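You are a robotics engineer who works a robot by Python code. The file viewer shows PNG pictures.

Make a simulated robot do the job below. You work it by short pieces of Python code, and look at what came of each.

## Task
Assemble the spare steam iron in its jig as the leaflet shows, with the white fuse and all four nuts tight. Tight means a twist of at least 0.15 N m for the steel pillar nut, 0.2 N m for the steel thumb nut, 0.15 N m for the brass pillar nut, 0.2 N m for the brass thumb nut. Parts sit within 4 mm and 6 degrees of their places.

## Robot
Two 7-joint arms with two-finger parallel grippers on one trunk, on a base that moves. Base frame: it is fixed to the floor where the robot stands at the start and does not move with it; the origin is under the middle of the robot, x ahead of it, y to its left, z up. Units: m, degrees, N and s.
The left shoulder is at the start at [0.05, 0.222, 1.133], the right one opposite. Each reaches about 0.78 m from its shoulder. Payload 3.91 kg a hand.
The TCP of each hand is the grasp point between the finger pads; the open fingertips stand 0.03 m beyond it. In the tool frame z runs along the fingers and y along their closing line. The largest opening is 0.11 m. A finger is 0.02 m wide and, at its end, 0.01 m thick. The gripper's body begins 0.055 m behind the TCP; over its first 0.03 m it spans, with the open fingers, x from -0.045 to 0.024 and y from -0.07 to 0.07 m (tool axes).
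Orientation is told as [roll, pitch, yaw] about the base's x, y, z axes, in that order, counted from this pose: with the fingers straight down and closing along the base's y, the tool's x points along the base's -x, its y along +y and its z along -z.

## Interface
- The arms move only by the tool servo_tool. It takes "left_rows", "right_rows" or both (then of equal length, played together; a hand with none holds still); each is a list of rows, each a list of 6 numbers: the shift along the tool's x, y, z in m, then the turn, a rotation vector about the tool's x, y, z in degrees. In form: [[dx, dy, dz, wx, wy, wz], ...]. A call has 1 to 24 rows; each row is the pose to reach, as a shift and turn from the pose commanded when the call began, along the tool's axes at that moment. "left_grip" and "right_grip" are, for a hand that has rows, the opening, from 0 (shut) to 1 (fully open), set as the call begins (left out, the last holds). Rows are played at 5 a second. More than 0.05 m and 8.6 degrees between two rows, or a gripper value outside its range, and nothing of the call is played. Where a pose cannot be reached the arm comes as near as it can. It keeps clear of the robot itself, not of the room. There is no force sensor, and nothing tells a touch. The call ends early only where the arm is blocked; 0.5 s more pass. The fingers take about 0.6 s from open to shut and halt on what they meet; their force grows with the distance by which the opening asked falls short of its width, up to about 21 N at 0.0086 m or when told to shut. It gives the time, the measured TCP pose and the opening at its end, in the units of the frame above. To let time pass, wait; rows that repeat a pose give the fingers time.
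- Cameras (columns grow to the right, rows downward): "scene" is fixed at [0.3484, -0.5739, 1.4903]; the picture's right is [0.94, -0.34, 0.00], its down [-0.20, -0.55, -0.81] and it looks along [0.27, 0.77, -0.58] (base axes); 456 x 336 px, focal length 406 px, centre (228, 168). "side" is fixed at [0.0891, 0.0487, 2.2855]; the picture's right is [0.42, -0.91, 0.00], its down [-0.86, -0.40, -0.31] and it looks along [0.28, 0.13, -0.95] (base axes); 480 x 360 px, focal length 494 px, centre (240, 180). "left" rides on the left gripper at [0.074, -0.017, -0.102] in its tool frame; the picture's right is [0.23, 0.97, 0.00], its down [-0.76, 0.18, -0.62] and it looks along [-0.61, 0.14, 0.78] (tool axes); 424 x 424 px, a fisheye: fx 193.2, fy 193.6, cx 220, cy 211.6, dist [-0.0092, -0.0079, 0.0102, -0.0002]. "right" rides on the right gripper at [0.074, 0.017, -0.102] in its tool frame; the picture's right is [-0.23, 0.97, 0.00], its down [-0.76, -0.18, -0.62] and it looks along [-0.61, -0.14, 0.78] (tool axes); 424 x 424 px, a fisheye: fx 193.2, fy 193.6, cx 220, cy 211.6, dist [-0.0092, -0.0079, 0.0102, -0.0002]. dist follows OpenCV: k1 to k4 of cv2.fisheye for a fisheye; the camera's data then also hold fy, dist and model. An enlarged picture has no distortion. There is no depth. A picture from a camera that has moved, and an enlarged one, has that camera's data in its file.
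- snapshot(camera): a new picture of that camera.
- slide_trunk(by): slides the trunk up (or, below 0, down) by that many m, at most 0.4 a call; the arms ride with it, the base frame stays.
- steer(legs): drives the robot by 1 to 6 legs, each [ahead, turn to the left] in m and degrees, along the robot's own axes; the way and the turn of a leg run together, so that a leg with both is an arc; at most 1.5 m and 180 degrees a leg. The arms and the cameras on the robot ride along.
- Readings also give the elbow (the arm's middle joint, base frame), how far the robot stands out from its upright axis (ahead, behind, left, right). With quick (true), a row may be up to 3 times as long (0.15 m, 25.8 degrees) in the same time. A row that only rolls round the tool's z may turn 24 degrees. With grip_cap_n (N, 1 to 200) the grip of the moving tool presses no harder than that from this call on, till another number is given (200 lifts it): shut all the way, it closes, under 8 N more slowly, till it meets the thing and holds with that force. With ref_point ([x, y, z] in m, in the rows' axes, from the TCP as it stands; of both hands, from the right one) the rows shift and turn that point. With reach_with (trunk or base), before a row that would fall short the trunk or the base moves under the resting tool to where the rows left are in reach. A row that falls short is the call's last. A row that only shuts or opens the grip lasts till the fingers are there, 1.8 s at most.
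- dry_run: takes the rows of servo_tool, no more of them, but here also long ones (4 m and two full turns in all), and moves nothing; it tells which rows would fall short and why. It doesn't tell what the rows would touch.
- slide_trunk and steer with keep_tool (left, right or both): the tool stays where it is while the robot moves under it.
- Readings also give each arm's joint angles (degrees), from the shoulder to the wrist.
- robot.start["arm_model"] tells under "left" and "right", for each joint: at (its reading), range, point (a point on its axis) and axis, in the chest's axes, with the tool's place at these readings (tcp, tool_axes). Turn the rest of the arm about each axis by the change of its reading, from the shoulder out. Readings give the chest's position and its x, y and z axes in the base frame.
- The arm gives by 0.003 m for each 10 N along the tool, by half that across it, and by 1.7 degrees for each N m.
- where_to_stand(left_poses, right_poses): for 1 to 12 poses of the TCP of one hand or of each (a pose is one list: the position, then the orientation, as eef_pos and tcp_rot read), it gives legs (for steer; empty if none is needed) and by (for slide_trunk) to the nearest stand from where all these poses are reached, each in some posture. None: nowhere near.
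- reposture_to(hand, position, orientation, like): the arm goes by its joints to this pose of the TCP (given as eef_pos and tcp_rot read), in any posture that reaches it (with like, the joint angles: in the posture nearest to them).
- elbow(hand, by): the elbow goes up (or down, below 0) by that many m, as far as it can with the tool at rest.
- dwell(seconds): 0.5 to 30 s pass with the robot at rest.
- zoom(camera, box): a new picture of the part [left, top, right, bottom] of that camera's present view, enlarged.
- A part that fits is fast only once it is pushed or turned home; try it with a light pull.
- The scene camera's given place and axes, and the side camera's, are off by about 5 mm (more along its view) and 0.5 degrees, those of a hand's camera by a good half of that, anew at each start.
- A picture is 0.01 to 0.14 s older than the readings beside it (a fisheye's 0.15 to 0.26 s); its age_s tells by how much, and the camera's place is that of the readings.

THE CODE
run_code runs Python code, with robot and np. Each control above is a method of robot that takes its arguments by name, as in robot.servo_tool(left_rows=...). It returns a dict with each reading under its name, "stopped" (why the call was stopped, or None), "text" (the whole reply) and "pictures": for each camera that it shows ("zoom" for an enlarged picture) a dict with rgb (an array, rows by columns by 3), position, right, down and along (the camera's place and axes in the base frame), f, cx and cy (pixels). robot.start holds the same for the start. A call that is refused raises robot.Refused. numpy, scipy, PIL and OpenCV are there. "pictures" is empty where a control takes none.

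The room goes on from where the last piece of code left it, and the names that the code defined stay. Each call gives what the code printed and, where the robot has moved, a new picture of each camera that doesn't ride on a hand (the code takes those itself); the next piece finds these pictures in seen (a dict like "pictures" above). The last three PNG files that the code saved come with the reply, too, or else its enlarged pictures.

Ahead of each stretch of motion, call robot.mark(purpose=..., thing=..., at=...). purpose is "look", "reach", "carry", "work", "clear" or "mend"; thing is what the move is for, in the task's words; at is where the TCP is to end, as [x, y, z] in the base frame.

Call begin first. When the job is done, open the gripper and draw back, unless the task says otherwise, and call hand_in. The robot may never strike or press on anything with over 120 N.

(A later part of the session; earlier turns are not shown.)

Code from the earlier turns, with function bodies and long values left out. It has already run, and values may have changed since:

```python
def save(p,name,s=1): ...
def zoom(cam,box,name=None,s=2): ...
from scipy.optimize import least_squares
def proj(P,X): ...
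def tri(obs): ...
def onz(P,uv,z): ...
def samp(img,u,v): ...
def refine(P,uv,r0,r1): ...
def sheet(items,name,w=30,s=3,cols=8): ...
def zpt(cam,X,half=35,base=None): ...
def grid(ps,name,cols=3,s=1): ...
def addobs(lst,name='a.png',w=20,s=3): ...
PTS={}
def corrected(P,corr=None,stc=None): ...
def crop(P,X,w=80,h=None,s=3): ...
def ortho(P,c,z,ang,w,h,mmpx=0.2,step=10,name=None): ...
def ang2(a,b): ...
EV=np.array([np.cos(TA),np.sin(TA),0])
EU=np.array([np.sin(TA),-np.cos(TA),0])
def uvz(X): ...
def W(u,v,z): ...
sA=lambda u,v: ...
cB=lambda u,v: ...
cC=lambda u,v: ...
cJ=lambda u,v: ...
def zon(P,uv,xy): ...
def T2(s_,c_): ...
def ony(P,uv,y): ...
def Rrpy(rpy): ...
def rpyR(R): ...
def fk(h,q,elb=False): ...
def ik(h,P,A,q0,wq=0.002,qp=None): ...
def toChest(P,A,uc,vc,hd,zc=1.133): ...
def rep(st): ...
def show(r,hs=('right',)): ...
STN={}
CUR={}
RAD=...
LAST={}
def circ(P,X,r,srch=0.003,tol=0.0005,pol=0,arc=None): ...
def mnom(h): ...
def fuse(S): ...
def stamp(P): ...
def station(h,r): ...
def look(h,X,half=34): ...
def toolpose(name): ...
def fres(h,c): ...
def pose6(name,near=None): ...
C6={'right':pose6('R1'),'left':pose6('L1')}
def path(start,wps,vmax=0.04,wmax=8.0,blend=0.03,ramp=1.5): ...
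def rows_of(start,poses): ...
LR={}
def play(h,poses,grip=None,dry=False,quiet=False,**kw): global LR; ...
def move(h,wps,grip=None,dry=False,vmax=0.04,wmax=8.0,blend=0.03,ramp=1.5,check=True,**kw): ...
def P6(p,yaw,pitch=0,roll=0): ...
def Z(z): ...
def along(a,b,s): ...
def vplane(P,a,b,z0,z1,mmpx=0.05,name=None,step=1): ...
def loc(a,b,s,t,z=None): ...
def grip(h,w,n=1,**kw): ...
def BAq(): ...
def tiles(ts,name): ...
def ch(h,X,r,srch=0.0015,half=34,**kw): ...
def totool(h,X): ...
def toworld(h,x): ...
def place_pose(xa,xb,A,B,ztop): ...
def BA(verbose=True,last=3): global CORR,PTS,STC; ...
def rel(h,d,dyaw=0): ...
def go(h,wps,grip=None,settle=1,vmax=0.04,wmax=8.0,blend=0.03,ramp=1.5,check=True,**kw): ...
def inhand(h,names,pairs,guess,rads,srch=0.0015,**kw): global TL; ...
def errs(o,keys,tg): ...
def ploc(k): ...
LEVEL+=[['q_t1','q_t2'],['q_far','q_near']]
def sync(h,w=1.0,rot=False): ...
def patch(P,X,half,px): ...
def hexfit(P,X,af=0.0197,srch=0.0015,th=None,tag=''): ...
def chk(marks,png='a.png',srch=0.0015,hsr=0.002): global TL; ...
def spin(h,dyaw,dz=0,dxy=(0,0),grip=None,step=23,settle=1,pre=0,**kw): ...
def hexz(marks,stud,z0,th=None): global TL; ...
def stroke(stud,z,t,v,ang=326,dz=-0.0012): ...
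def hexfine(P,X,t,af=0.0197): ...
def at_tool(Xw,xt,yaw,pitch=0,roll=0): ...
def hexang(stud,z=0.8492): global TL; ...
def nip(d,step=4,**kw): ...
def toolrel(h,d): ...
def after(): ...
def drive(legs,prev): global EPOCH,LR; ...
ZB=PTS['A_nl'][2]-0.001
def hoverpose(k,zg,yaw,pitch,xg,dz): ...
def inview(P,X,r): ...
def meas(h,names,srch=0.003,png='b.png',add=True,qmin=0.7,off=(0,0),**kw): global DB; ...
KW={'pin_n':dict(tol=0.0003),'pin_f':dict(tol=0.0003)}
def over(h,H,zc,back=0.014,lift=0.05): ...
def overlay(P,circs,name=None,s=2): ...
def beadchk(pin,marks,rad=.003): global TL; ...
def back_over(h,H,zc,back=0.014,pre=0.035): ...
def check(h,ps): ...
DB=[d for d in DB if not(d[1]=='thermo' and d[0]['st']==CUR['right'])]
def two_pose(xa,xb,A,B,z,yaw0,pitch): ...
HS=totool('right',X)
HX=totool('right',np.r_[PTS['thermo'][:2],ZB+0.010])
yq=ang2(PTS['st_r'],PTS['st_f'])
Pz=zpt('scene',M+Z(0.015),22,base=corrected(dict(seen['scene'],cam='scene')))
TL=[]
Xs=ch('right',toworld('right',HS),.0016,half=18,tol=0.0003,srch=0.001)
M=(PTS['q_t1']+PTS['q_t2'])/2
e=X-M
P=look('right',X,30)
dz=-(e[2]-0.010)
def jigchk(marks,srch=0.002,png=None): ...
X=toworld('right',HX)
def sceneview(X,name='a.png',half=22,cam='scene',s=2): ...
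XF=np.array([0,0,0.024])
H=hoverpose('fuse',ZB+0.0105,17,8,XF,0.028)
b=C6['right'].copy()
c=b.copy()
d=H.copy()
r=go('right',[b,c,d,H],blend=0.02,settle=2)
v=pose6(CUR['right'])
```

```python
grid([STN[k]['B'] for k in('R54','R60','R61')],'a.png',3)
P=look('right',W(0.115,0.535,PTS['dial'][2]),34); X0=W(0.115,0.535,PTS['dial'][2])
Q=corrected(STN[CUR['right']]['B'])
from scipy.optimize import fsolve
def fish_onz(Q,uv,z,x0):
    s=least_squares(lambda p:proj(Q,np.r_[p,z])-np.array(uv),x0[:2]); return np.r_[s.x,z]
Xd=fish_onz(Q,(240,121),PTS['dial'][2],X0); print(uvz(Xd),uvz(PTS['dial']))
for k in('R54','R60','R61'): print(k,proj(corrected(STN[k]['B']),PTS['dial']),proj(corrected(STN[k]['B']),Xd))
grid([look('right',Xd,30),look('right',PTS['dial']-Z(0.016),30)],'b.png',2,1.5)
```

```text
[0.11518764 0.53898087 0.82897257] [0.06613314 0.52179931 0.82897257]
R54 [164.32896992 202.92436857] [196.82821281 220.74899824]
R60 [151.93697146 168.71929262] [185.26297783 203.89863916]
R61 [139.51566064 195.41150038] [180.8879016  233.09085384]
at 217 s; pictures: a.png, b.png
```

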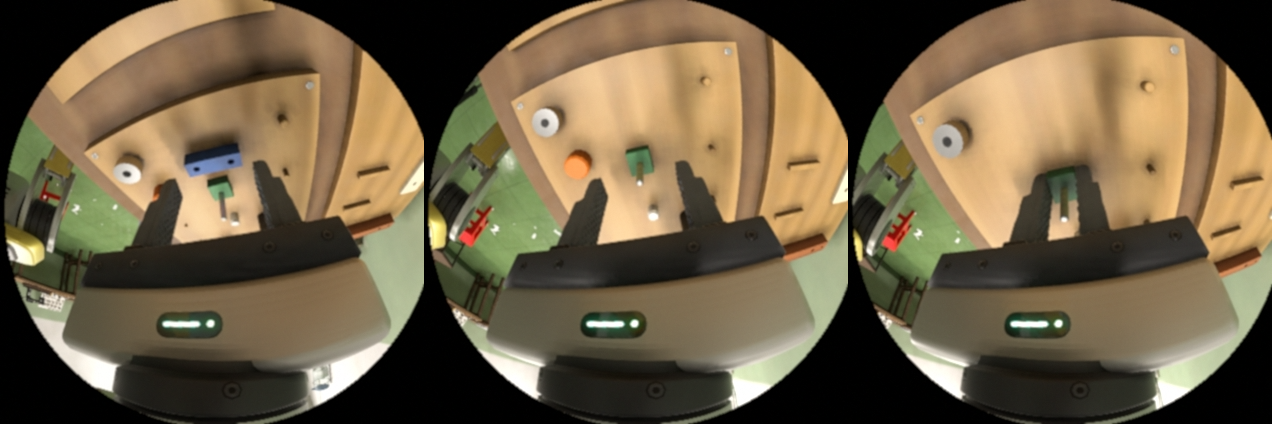

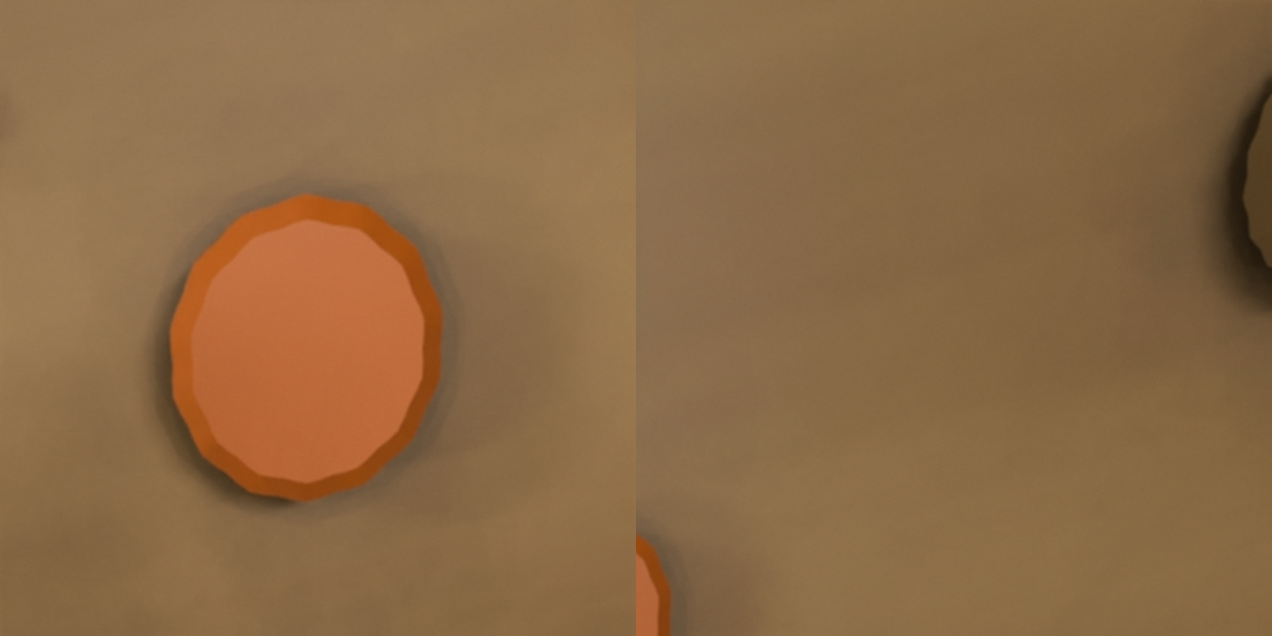

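```python
PTS['dial2']=Xd; RAD['dial2']=.011
meas('right',['dial2'],0.002,png=None,qmin=0.3,tol=0.0007,add=False); PTS['dial2']=onz(corrected(LAST['dial2'][0]),LAST['dial2'][2],Xd[2])
off=(v-C6['right'])[:3]
G=hoverpose('fuse',ZB+0.0105,17.4,8,XF,0); G[:3]-=off
r=go('right',[G],grip=0.024,vmax=0.012,settle=0); r=grip('right',0,2); station('right',r)
meas('right',['tn_s','tn_b','A_nl'],0.0015,png=None); BA(last=1); print(pose6(CUR['right']).round(4),C6['right'].round(4))
TL=[]; X=ch('right',PTS['fuse'],.0052,half=18,tol=0.0003); HX=totool('right',X); print(HX*1000,totool('right',PTS['fuse'])*1000)
overlay(look('right',PTS['fuse']-Z(.007),18),[(X,.0052,(0,255,0)),(np.r_[X[:2],ZB],.0065,(0,255,0)),(PTS['fuse'],.0052,(255,0,0))],'a.png');
```

```text
dial2 d [0.05 0.7 ] r 10.86 q 0.9 
t 218.5 stopped None base [0.1243, 0.0999, 42.9] chest [0.124, 0.0996, 1.124]
  right [0.6014, 0.0319, 0.8474] [-0.1, 7.9, 16.9] gap 0.0241 q [90.8, 86.9, -109.2, 118.6, -92.1, 78.3, -122.8]
t 219.3 stopped None base [0.1243, 0.0999, 42.9] chest [0.124, 0.0996, 1.124]
  right [0.6017, 0.0324, 0.8477] [-0.1, 7.9, 16.9] gap 0.0108 q [90.8, 86.8, -109.1, 118.5, -92.1, 78.3, -122.7]
tn_s d [-0.39  0.51] r 4.28 q 1.0 
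tn_b d [ 0.18 -0.36] r 4.28 q 1.0 
A_nl d [-0.58  0.53] r 3.31 q 0.85 
cost 98.3 n 386
right mount [  72.94   19.97 -104.04] [-0.04  0.22 -0.25] sd [0.1 0.2 0.3]
R66 [ 0.09 -0.03 -0.58] [-0.   -0.   -0.02]
[ 0.6016  0.0319  0.8473 -0.2232  7.8721 16.9191] [ 0.6008  0.0315  0.847   0.      8.     17.4   ]
  circ [0.59842 0.03045 0.82932] d [ 0.63 -0.82] r 5.32 q 0.53
[ 0.98978503 -0.3340077  18.3047622 ] [ 1.34868246  0.63462683 18.35061199]
at 219 s; pictures: scene, side, a.png
```

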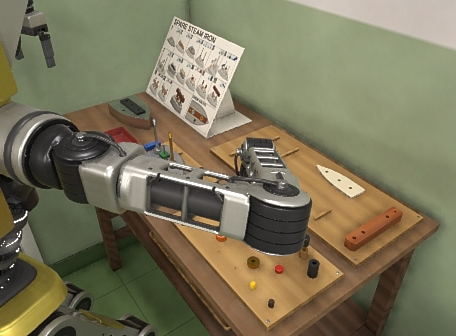

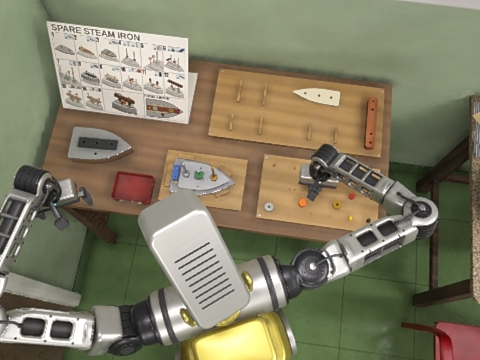

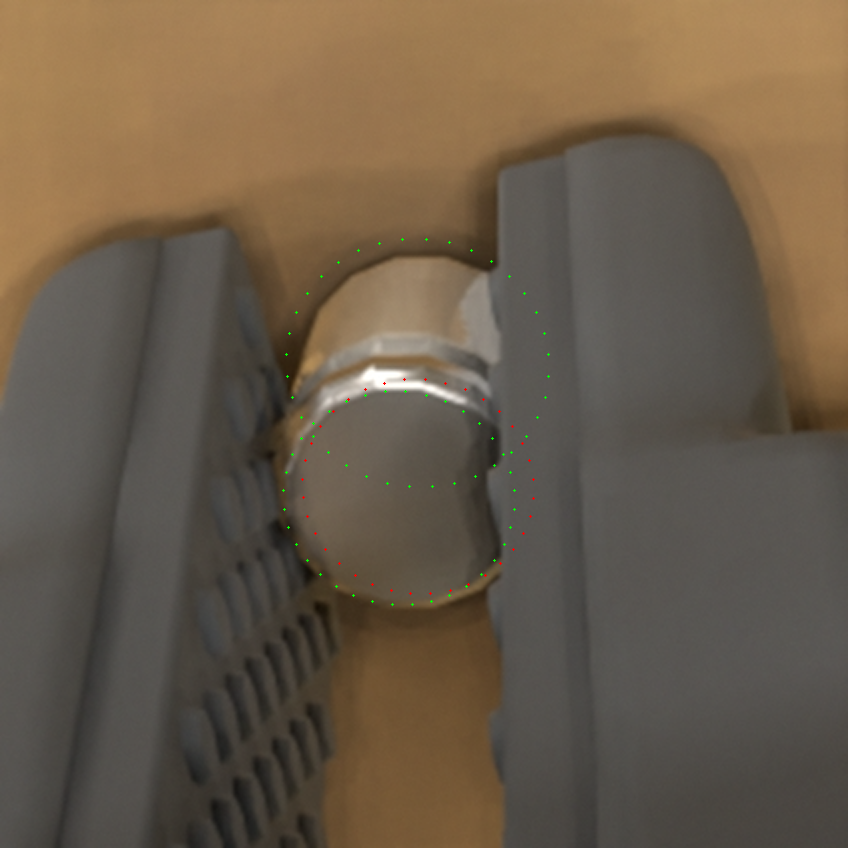

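```python
HX=np.array([0.0009,0,0.0183]); HF=PTS['fuse'][2]-ZB; print(HF)
H=at_tool(PTS['q_far']+Z(HF+0.015),HX,17.4,8); H[:3]-=np.array([0.0024,0.0008,0])
robot.mark(purpose='carry',thing='white fuse',at=list(map(float,H[:3]-Z(0.015))))
up=rel('right',Z(0.06)); a=H.copy(); a[2]=0.91; a[:3]+=EU*0.09+EV*0.014; b=H.copy(); b[2]=0.91; b[:3]+=EV*0.006
r=go('right',[up,a,b,H],blend=0.02,ramp=2,settle=2)
save(STN[CUR['right']]['B'],'c.png',2)
meas('right',['q_near','q_far','pin_n','pin_f','shaft','B_nl'],0.002,add=False)
Pz=sceneview(PTS['q_far']+Z(0.012),half=18)
```

```text
0.016353060045707135
t 222.4 stopped None base [0.1243, 0.0999, 42.9] chest [0.1239, 0.0996, 1.1233]
  right [0.5171, 0.3806, 0.8872] [-0.1, 7.9, 16.9] gap 0.0108 q [92.1, 19.3, -102.6, 78.2, -77.7, 79.8, -97.3]
q_near d [-0.52  0.4 ] r 2.9 q 0.94 
q_far d [-0.45  0.49] r 3.02 q 0.74 
pin_n d [-0.69  0.15] r 1.29 q 0.88 
pin_f d [-0.64  0.39] r 1.47 q 0.96 
shaft d [-0.63  0.49] r 1.43 q 0.88 
B_nl d [ 0.57 -1.2 ] r 3.18 q 0.42 NO
at 222 s; pictures: scene, side, c.png, b.png, a.png
```

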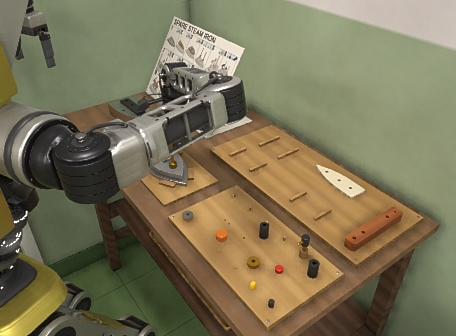

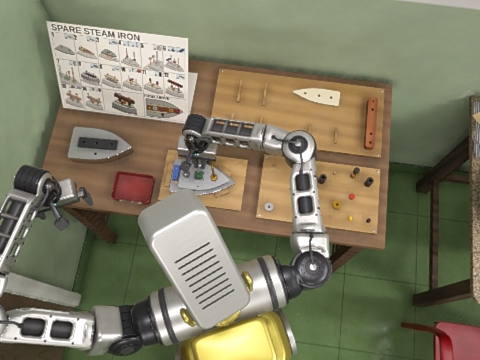

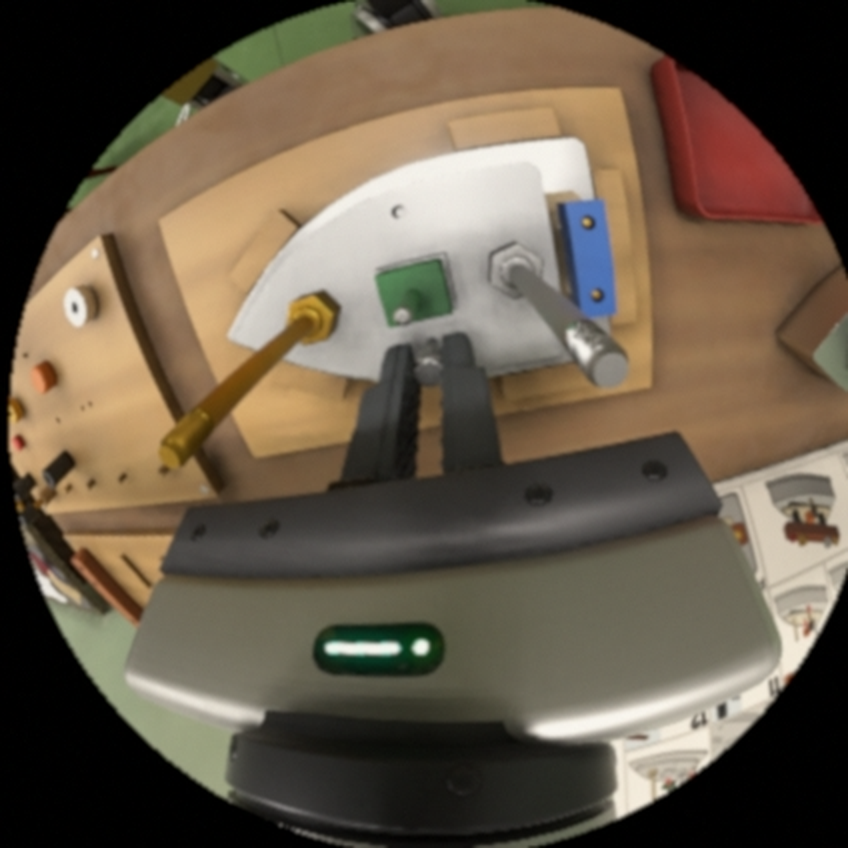

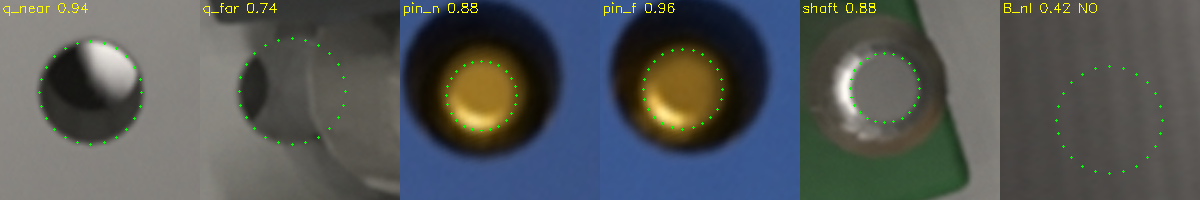

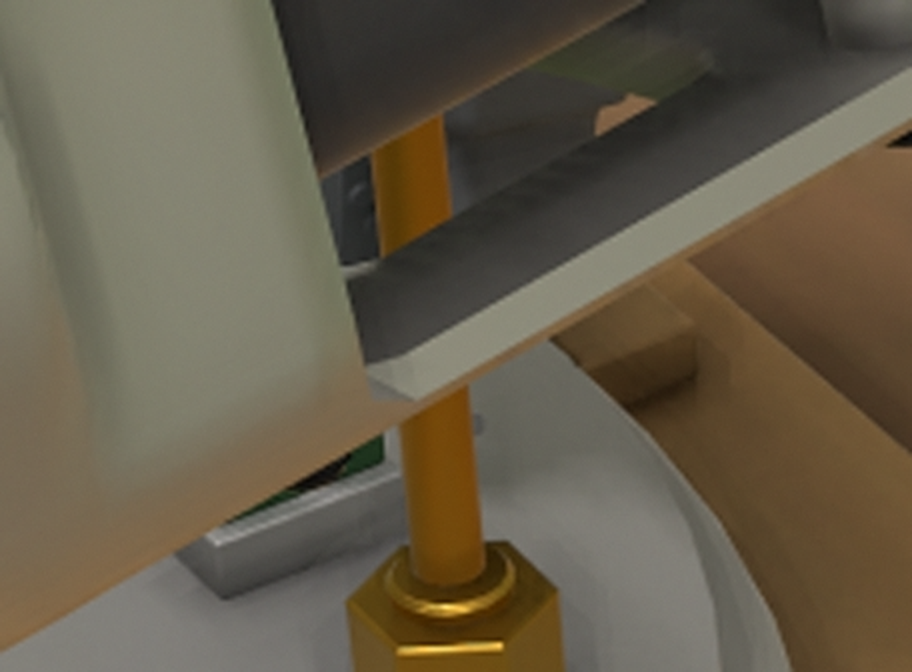

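```python
for k in('q_near','q_far','pin_n','pin_f','shaft'): DB.append(LAST[k])
BAq()
HP=0.1105
for k,s_ in(('top_s','st_r'),('top_b','st_f')): PTS[k]=np.r_[PTS[s_][:2],PTS['q_far'][2]+HP]; RAD[k]=.003
meas('right',['top_s','top_b'],0.002); LEVEL.append(['top_s','top_b'])
v=pose6(CUR['right']); print(v.round(4),((v-C6['right'])*[1e3,1e3,1e3,1,1,1]).round(2))
X=toworld('right',HX); e=X-PTS['q_far']; print('err',e*1000)
overlay(look('right',X-Z(.012),18),[(X,.0052,(0,255,0)),(X-Z(HF),.006,(0,255,0)),(PTS['q_far'],.0029,(255,0,0))],'a.png');
```

```text
top_s d [0.32 0.12] r 3.0 q 0.92 
top_b d [ 0.59 -0.57] r 3.0 q 0.99 
[ 0.5182  0.3805  0.8865 -0.1332  7.8459 16.9246] [ 3.14  1.78  1.12 -0.13 -0.15 -0.48]
err [ 0.79161717  0.95895378 32.43924229]
at 222 s; pictures: b.png, a.png
```

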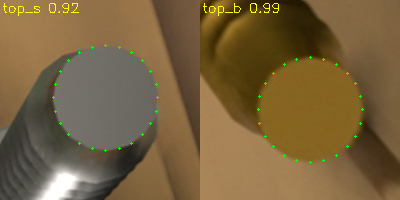

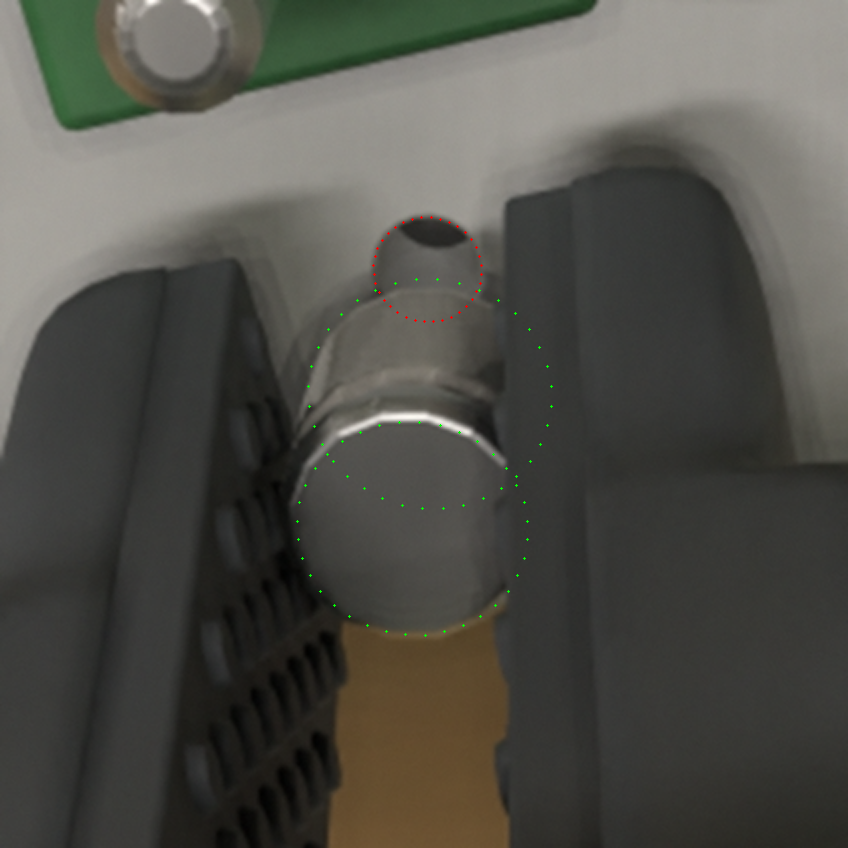

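```python
c=np.r_[-e[:2]+[0,0.0002],0]; dz=-(e[2]-HF)
r=go('right',[rel('right',c+Z(-0.003)),rel('right',c+Z(dz-0.001))],vmax=0.003,blend=0.001,ramp=2,settle=2)
v=jigchk(['q_near','pin_n','pin_f','shaft','top_s','top_b'],png='b.png'); X=toworld('right',HX); print('err',(X-PTS['q_far'])*1000)
overlay(look('right',X-Z(.008),18),[(X,.0052,(0,255,0)),(X-Z(HF),.006,(0,255,0)),(PTS['q_far'],.006,(255,0,0))],'a.png');
```

```text
t 224.5 stopped None base [0.1243, 0.0999, 42.9] chest [0.1237, 0.0994, 1.1233]
  right [0.5156, 0.3792, 0.8713] [-0.1, 7.8, 16.8] gap 0.0107 q [90.5, 19.2, -103.2, 78.1, -78.9, 78.3, -97.3]
q_near d [-0.97 -0.18] r 2.9 q 0.93 
pin_n d [-1.08 -0.51] r 1.3 q 0.76 
pin_f d [-1.13 -0.32] r 1.46 q 0.96 
shaft d [-1.13 -0.12] r 1.44 q 0.93 
top_s d [-0.76 -0.22] r 2.99 q 1.0 
top_b d [-0.67 -0.38] r 2.98 q 0.93 
pose [5.17300e-01 3.79300e-01 8.71800e-01 1.63000e-02 7.70980e+00 1.69611e+01] true-cmd [ 3.    1.38  3.55  0.02 -0.29 -0.44]
err [-0.08518201 -0.13499328 17.74654088]
at 225 s; pictures: scene, side, b.png, a.png
```

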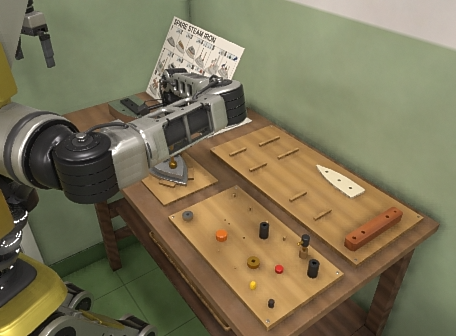

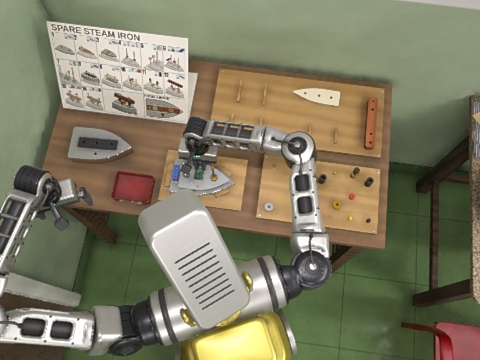

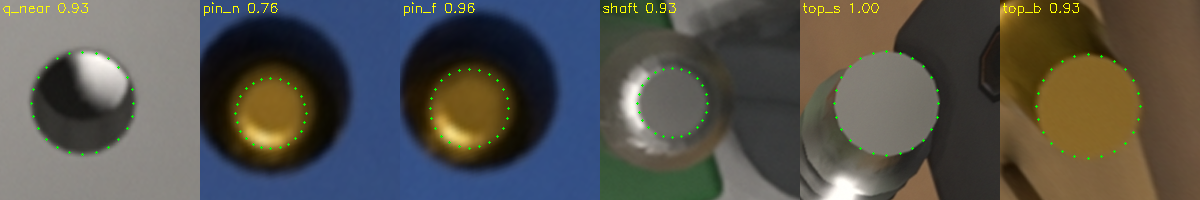

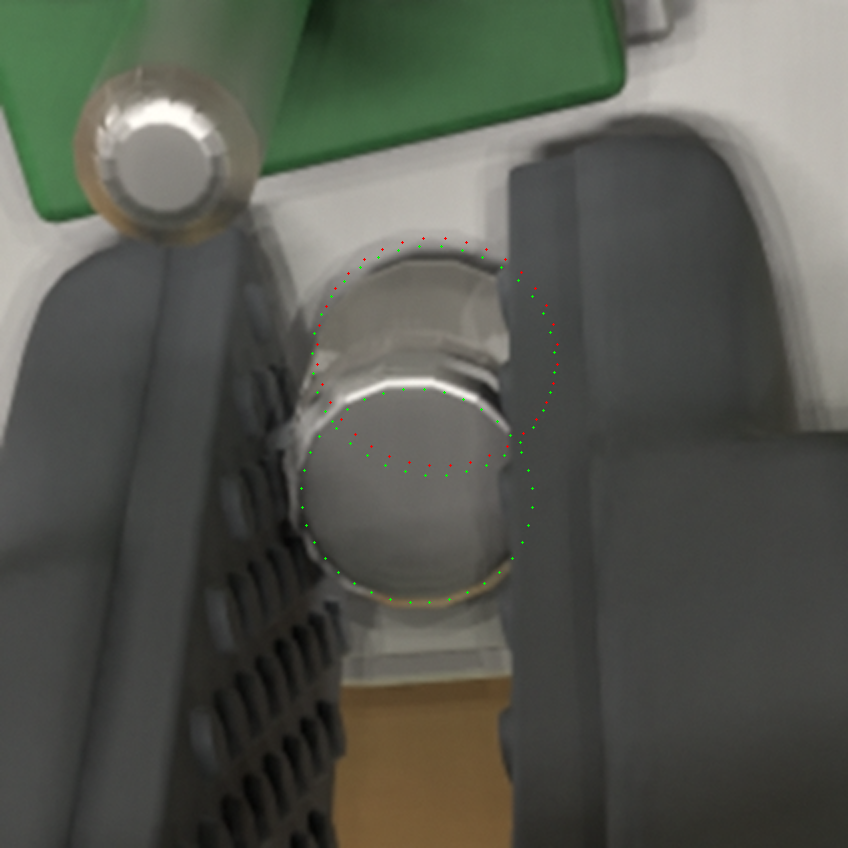

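```python
robot.mark(purpose='work',thing='white fuse',at=list(map(float,C6['right'][:3])))
r=go('right',[rel('right',Z(-0.0035))],vmax=0.002,ramp=1,settle=2)
v=jigchk(['q_near','pin_n','shaft','top_s','top_b']); X=toworld('right',HX); print('err',(X-PTS['q_far'])*1000)
overlay(look('right',X-Z(.008),18),[(X,.0052,(0,255,0)),(X-Z(HF),.006,(0,255,0)),(PTS['q_far'],.006,(255,0,0))],'a.png');
```

```text
t 225.6 stopped None base [0.1243, 0.0999, 42.9] chest [0.1237, 0.0995, 1.1242]
  right [0.5182, 0.3791, 0.8694] [-0.1, 7.9, 16.8] gap 0.0107 q [91.0, 19.0, -104.5, 77.8, -78.0, 77.3, -97.7]
q_near d [ 0.09 -0.61] r 2.91 q 0.94 
pin_n d [-0.05 -0.64] r 1.3 q 0.79 
shaft d [ 0.12 -0.52] r 1.44 q 0.92 
top_s d [ 0.24 -0.35] r 2.98 q 1.0 
top_b d [ 0.41 -0.61] r 2.99 q 0.96 
pose [ 0.5174  0.3794  0.8699  0.0602  7.8213 16.9418] true-cmd [ 3.1   1.4   5.14  0.06 -0.18 -0.46]
err [-0.02484573 -0.09054727 15.83101421]
at 226 s; pictures: scene, side, a.png
```

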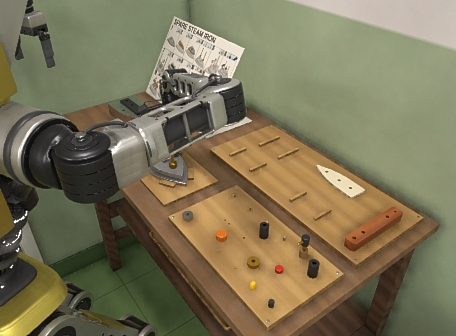

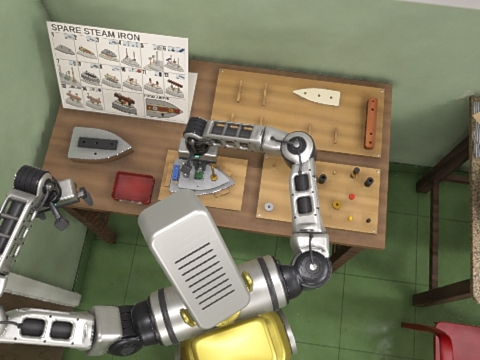

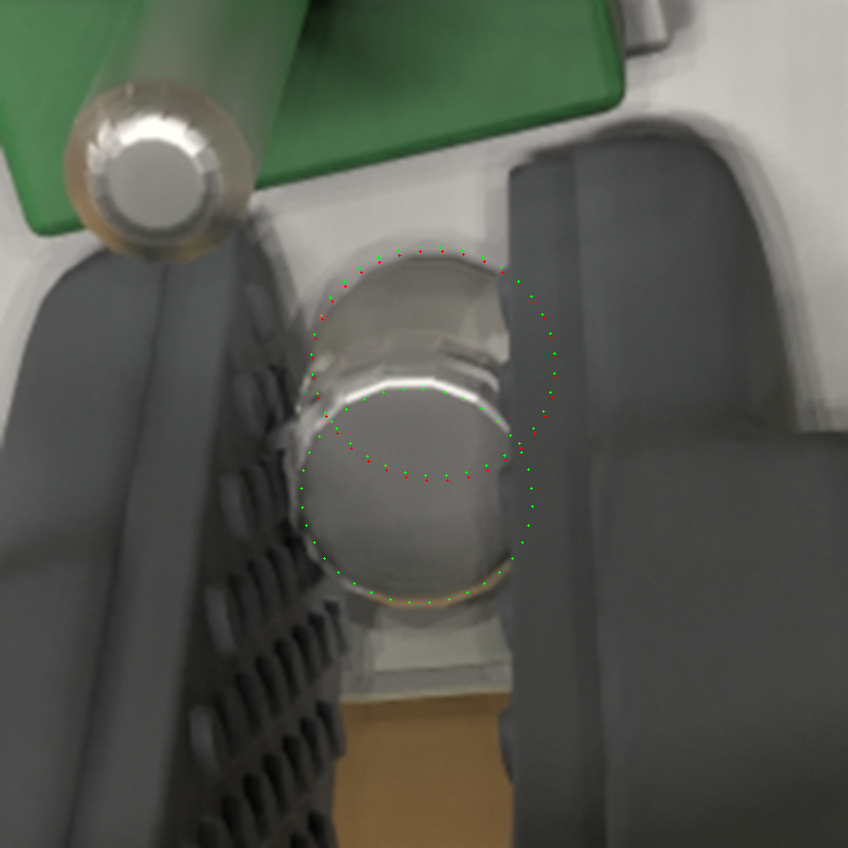

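```python
TL=[]; ob={'bl_n':[],'bl_f':[]}
for P,k,uv,_ in list(DB):
    if k in('pin_n','pin_f') and P['st'] in('R58','R62','R63','R64','R67','R68','R69'):
        kk='bl'+k[3:]; X0=np.r_[PTS[k][:2],0.8502]; X,rr,q,t=circ(P,X0,.0029,0.001,tol=0.0003); TL.append(t)
        if q>0.8: ob[kk].append((corrected(P),proj(corrected(P),X)))
        print(P['st'],kk,((X-X0)*1000).round(2)[:2],round(rr*1000,2),round(q,2))
for k in ob: X,res=tri(ob[k]); print(k,X.round(4),(np.array(res)*1000).round(2))
for k in('q_far','q_near','q_t1','pin_n','pin_f','shaft','top_s','top_b','st_r','thermo','fuse','A_nl','blue1','bead1','bead2'): print(k,PTS[k].round(4))
tiles(TL,'a.png')
```

```text
R58 bl_n [ 0.03 -0.04] 2.91 0.89
R58 bl_f [0.1  0.01] 2.9 0.88
R62 bl_n [-0.05 -0.08] 2.9 0.97
R62 bl_f [-0.04 -0.2 ] 2.79 0.72
R63 bl_n [-0.02 -0.05] 2.9 0.97
R63 bl_f [ 0.03 -0.2 ] 2.81 0.79
R64 bl_n [-0.05 -0.02] 2.89 0.99
R64 bl_f [-0.07 -0.2 ] 2.81 0.78
R67 bl_n [0.02 0.12] 2.9 1.0
R67 bl_f [0.07 0.13] 2.91 1.0
R68 bl_n [0.02 0.16] 2.91 1.0
R68 bl_f [0.09 0.18] 2.92 1.0
R69 bl_n [0.02 0.14] 2.91 1.0
bl_n [0.4522 0.4348 0.8504] [0.09 0.09 0.05 0.03 0.02 0.05 0.03]
bl_f [0.4808 0.4439 0.8503] [0.01 0.02 0.02]
q_far [0.5142 0.3785 0.8361]
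q_near [0.4568 0.3608 0.8361]
q_t1 [0.4859 0.3781 0.8441]
pin_n [0.4522 0.4348 0.849 ]
pin_f [0.4808 0.4437 0.849 ]
shaft [0.4884 0.3705 0.8879]
top_s [0.4764 0.4091 0.9474]
top_b [0.502  0.3267 0.9474]
st_r [0.4764 0.4094 0.8485]
thermo [0.5788 0.0933 0.8572]
fuse [0.5978 0.0313 0.8294]
A_nl [0.4603 0.1524 0.8143]
blue1 [0.5861 0.1392 0.8274]
bead1 [0.5639 0.0105 0.8252]
bead2 [ 0.5466 -0.0629  0.8252]
at 226 s; pictures: a.png
```

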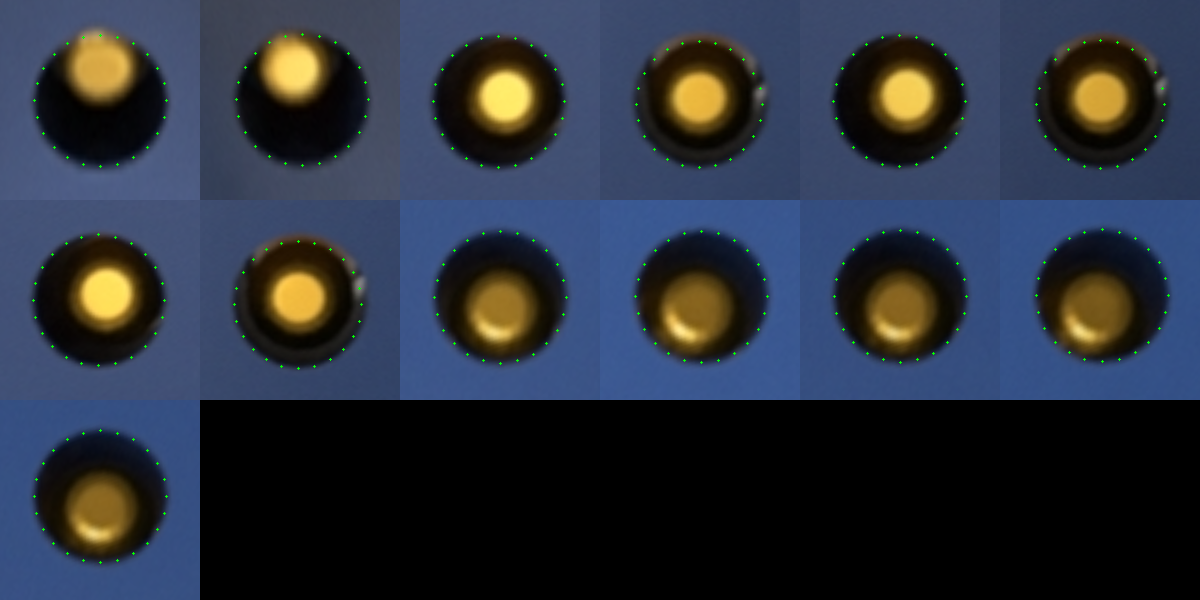

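```python
robot.mark(purpose='clear',thing='white fuse',at=list(map(float,rel('right',Z(0.06))[:3])))
play('right',[rel('right',Z(0.002)),rel('right',Z(0.004))],quiet=True)
r=grip('right',0.022,1,quiet=True)
ZB=PTS['A_nl'][2]-0.001
gc=loc('c_r','c_f',-0.012,0,ZB+0.001+0.03); yc=ang2(PTS['c_r'],PTS['c_f'])-180; print(gc,yc,PTS['c_r'])
DV=0.1*np.array([np.cos(np.radians(42.9)),np.sin(np.radians(42.9)),0])
H=P6(gc+Z(0.045)-DV,yc); up=rel('right',Z(0.065)+EV*0.012)
robot.mark(purpose='reach',thing='cream plate',at=list(map(float,gc+Z(0.045))))
ps=path(C6['right'],[up,H],blend=0.03); check('right',ps); k=3
play('right',ps[:k],quiet=True); r=play('right',ps[k:],grip=0.072)
sceneview(PTS['q_t1']+Z(0.02),'a.png',half=38); sceneview(PTS['q_t1']+Z(0.02),'b.png',half=45,cam='side')
r=drive([[0.1,0]],r)
```

```text
[0.91710303 0.13190708 0.84426191] -75.45375521209517 [0.92502585 0.10137349 0.81999426]
t 230.7 stopped None base [0.1243, 0.0999, 42.9] chest [0.1237, 0.0996, 1.1246]
  right [0.8441, 0.0618, 0.8895] [0.3, 0.1, -75.9] gap 0.0714 q [95.0, 58.2, -110.5, 53.4, -78.0, 78.5, -67.9]
t 232.1 stopped None base [0.1986, 0.169, 43.0] chest [0.1986, 0.1683, 1.1243]
  left [0.2783, 0.6492, 1.1092] [0.1, 0.0, 42.8] gap 0.1103 q [-22.2, 128.1, 36.5, 105.7, -54.2, 88.3, -145.5]
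  right [0.9193, 0.1305, 0.8893] [0.3, 0.0, -75.8] gap 0.0714 q [95.1, 58.2, -110.5, 53.6, -78.1, 78.4, -67.8]
at 232 s; pictures: scene, side, a.png, b.png
```

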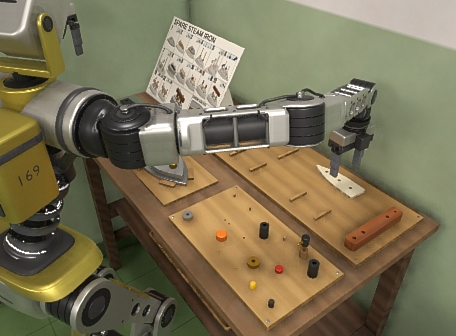

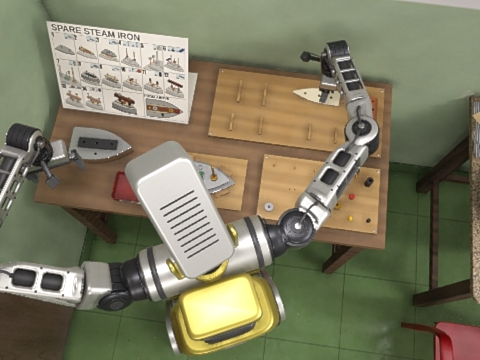

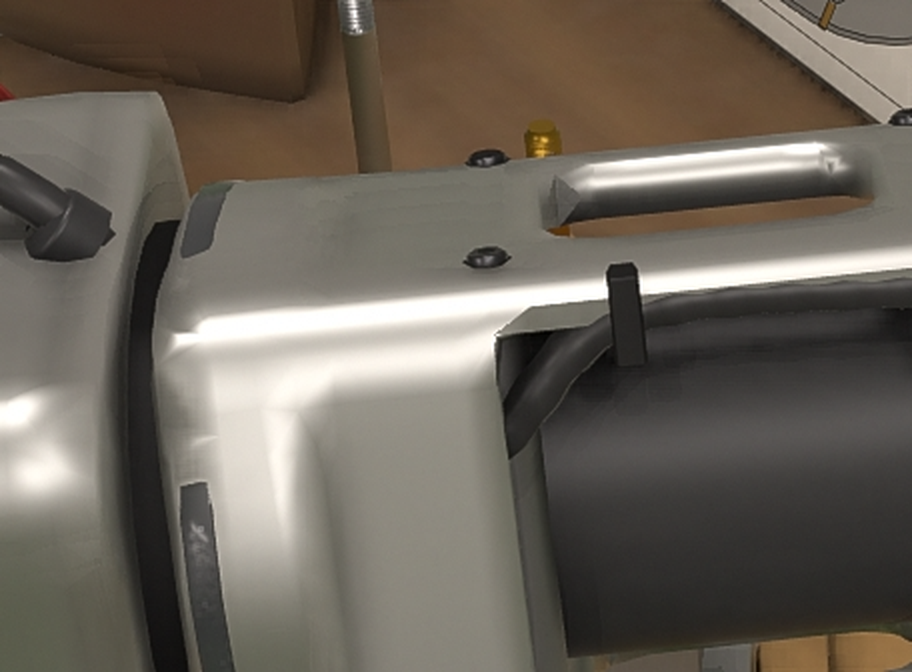

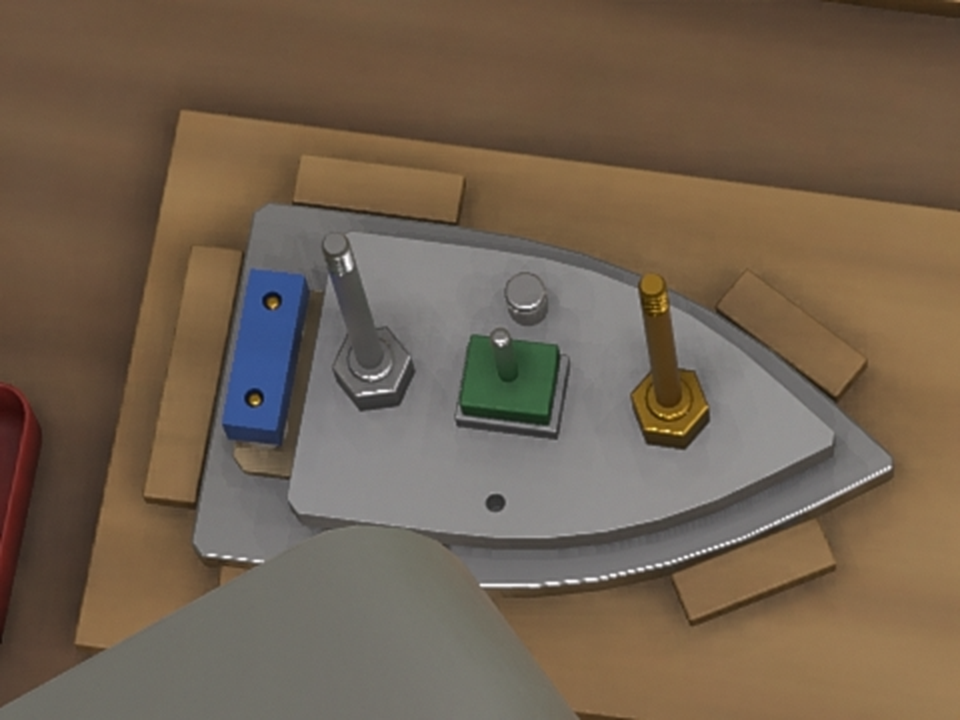

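```python
import inspect
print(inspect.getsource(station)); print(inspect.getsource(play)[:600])
S1=robot.snapshot(camera='scene')['pictures']['scene']; S2=robot.snapshot(camera='side')['pictures']['side']
save(S1,'a.png',2); save(S2,'b.png',2)
print({k:v for k,v in LR.items() if k not in('pictures','text')})
```

```text
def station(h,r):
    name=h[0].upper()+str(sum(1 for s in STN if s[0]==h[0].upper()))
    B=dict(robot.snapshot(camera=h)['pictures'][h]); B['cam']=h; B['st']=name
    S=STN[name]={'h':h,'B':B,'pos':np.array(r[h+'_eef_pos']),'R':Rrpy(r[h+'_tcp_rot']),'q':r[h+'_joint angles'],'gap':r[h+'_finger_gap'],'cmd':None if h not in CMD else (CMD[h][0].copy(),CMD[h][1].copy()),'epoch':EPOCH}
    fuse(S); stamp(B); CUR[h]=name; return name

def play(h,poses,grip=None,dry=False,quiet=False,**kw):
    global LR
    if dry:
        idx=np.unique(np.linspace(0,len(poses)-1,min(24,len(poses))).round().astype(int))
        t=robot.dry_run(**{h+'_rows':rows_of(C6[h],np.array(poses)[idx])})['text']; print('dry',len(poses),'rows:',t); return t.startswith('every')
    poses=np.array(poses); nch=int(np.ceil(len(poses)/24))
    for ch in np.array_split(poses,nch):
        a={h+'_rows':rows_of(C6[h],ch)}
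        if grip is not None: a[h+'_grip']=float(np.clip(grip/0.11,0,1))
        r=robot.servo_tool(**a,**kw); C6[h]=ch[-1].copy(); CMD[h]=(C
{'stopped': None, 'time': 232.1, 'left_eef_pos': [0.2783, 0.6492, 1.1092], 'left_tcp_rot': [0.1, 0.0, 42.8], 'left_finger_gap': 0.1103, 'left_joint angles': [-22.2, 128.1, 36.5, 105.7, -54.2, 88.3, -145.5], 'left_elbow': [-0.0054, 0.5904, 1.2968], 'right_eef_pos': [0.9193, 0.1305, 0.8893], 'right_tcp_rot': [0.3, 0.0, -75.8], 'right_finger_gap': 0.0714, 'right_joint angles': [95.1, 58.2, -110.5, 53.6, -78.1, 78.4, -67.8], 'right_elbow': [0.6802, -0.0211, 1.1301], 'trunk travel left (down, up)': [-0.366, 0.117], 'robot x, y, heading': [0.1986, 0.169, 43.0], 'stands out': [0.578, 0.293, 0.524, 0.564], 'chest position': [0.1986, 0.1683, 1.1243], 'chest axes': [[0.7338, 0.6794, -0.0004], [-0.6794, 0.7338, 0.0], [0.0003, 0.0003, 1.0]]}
at 232 s; pictures: a.png, b.png
```

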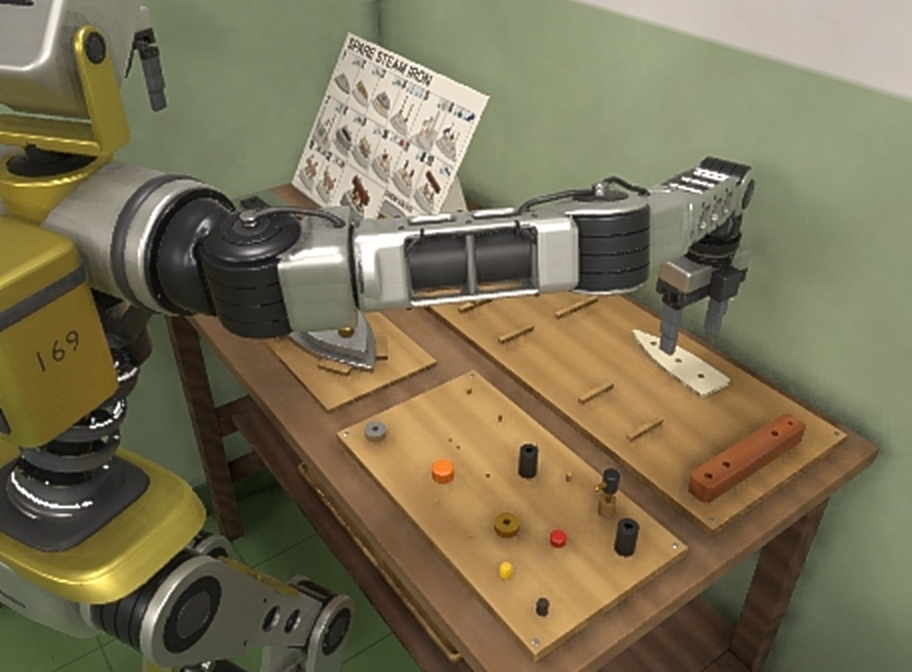

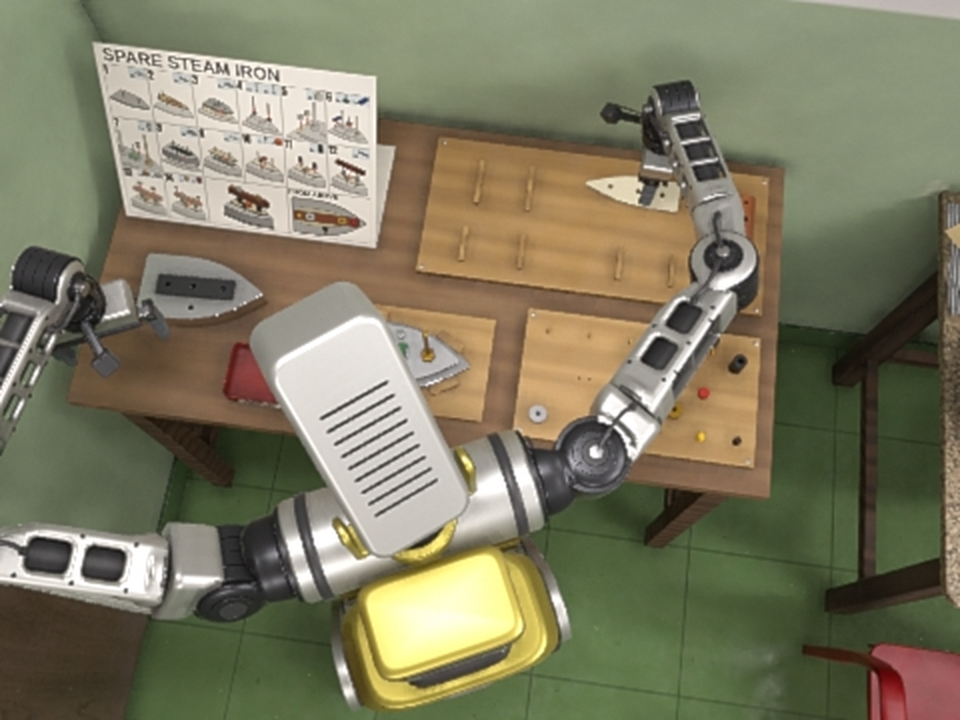

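```python
zoom('side',[60,60,130,112],'a.png',2)
zoom('side',[118,64,188,116],'b.png',2)
zoom('side',[62,118,142,178],'c.png',2)
```

```text
at 232 s; pictures: a.png, b.png, c.png
```

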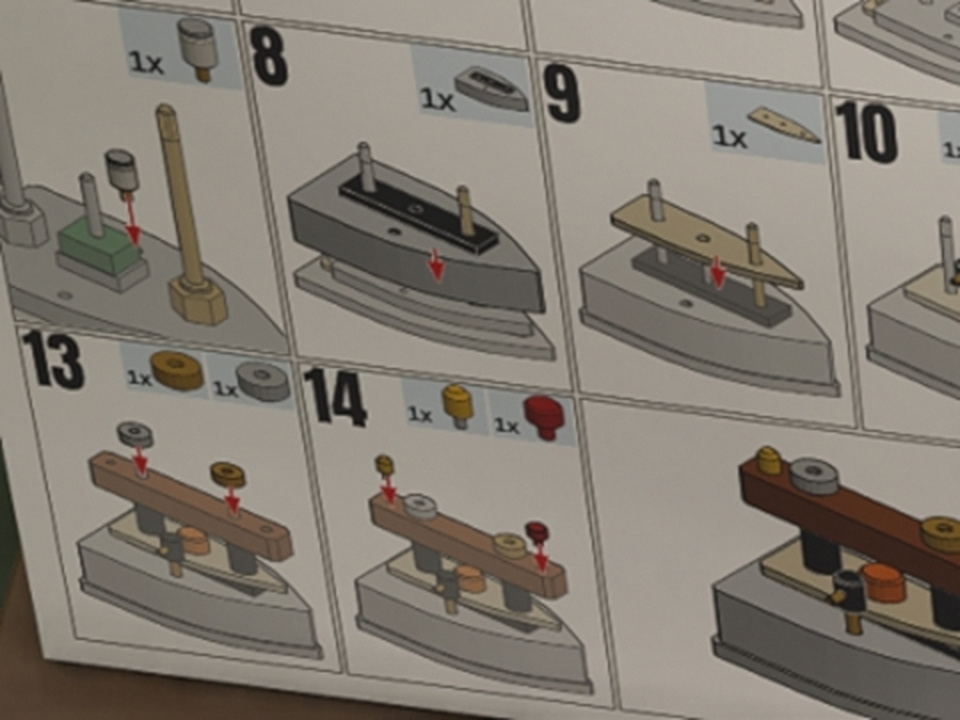

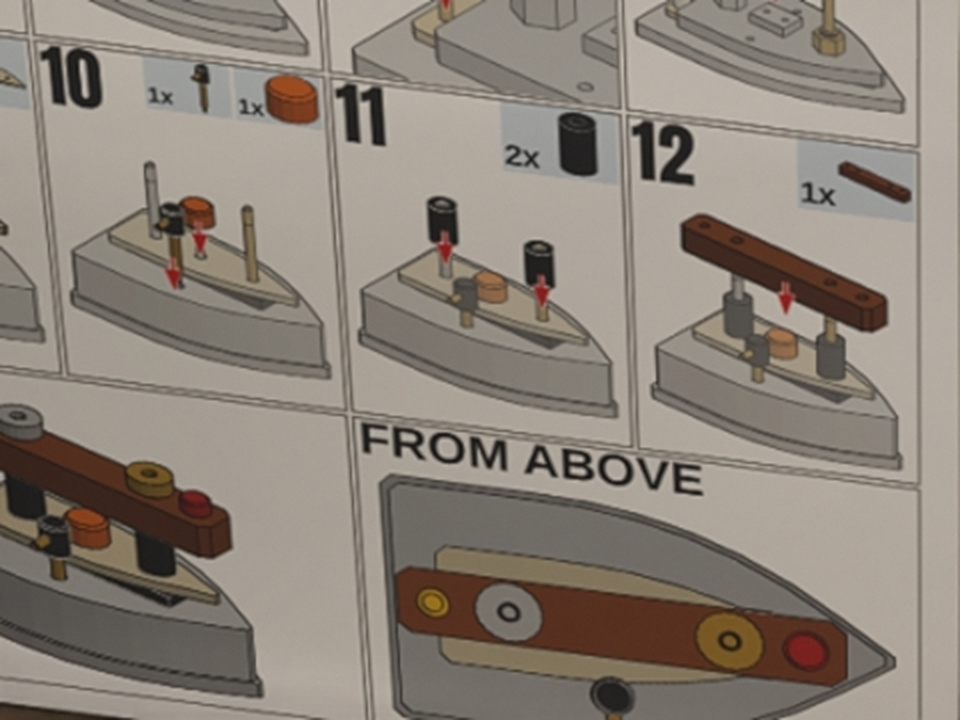

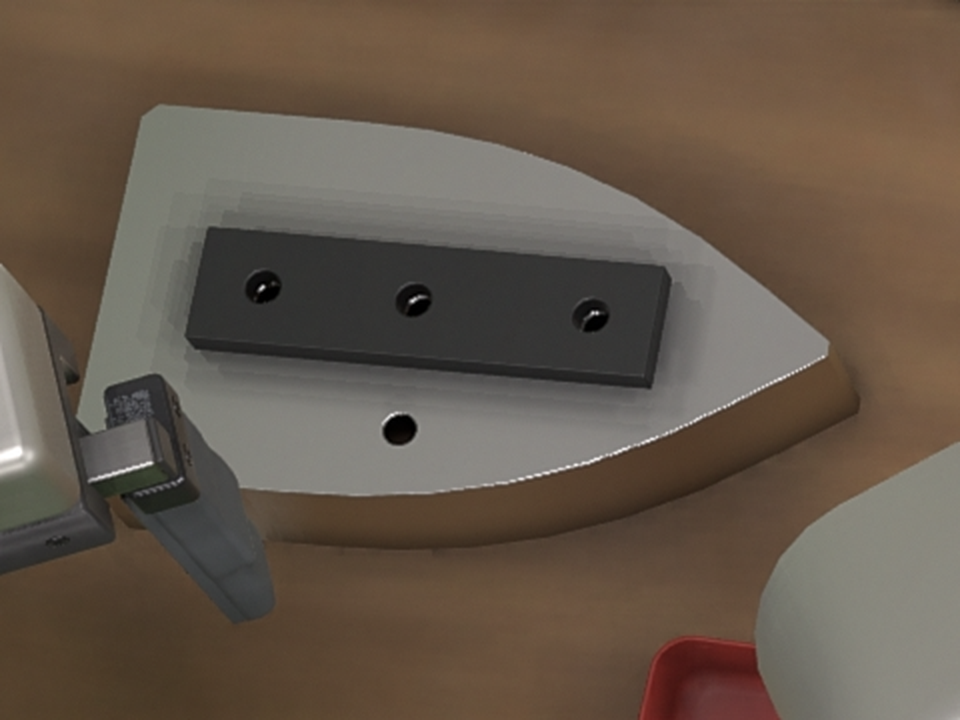

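```python
print(uvz(PTS['cv_m']),uvz(PTS['st_r']),ang2(PTS['cv_r'],PTS['cv_f']))
gcv=loc('cv_r','cv_f',0.006,0,0.8402+0.0015+0.03); ycv=ang2(PTS['cv_r'],PTS['cv_f'])+180
Hc=P6(gcv+Z(0.05),ycv)
yj=ang2(PTS['st_r'],PTS['st_f'])+180
pj=loc('st_r','st_f',0.006,0,0.871+0.0225)
wps=[Hc,P6(gcv,ycv),P6(np.r_[gcv[:2],1.03],ycv),P6(np.r_[pj[:2],1.03],yj),P6(pj,yj)]
ps=path(C6['left'],wps,blend=0.01)
idx=np.unique(np.linspace(0,len(ps)-1,24).round().astype(int))
print(robot.dry_run(left_rows=rows_of(C6['left'],ps[idx]))['text'])
for j in robot.start['arm_model']['left']['joints'] if 'joints' in robot.start['arm_model']['left'] else []: print(j)
print(robot.start['arm_model']['left'].keys())
```

```text
[-0.54884393  0.63422205  0.84928405] [-0.25274914  0.57502076  0.84846788] -70.32847487979541
left hand would fall short: row 8, 9, 10, 11, 12, 13, 14, 15, 16, 17, 18, 19, 20, 21, 22, 23, 24 (row 8: joint 1, 2 at its end (1 is at the shoulder); short by 0.025 m and 6.0 degrees; another posture of the arm reaches the last pose; with reach_with the robot looks for a place from which the rows are in reach)
dict_keys(['at', 'range', 'point', 'axis', 'slides', 'tcp', 'tool_axes'])
at 232 s; pictures: scene, side
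```

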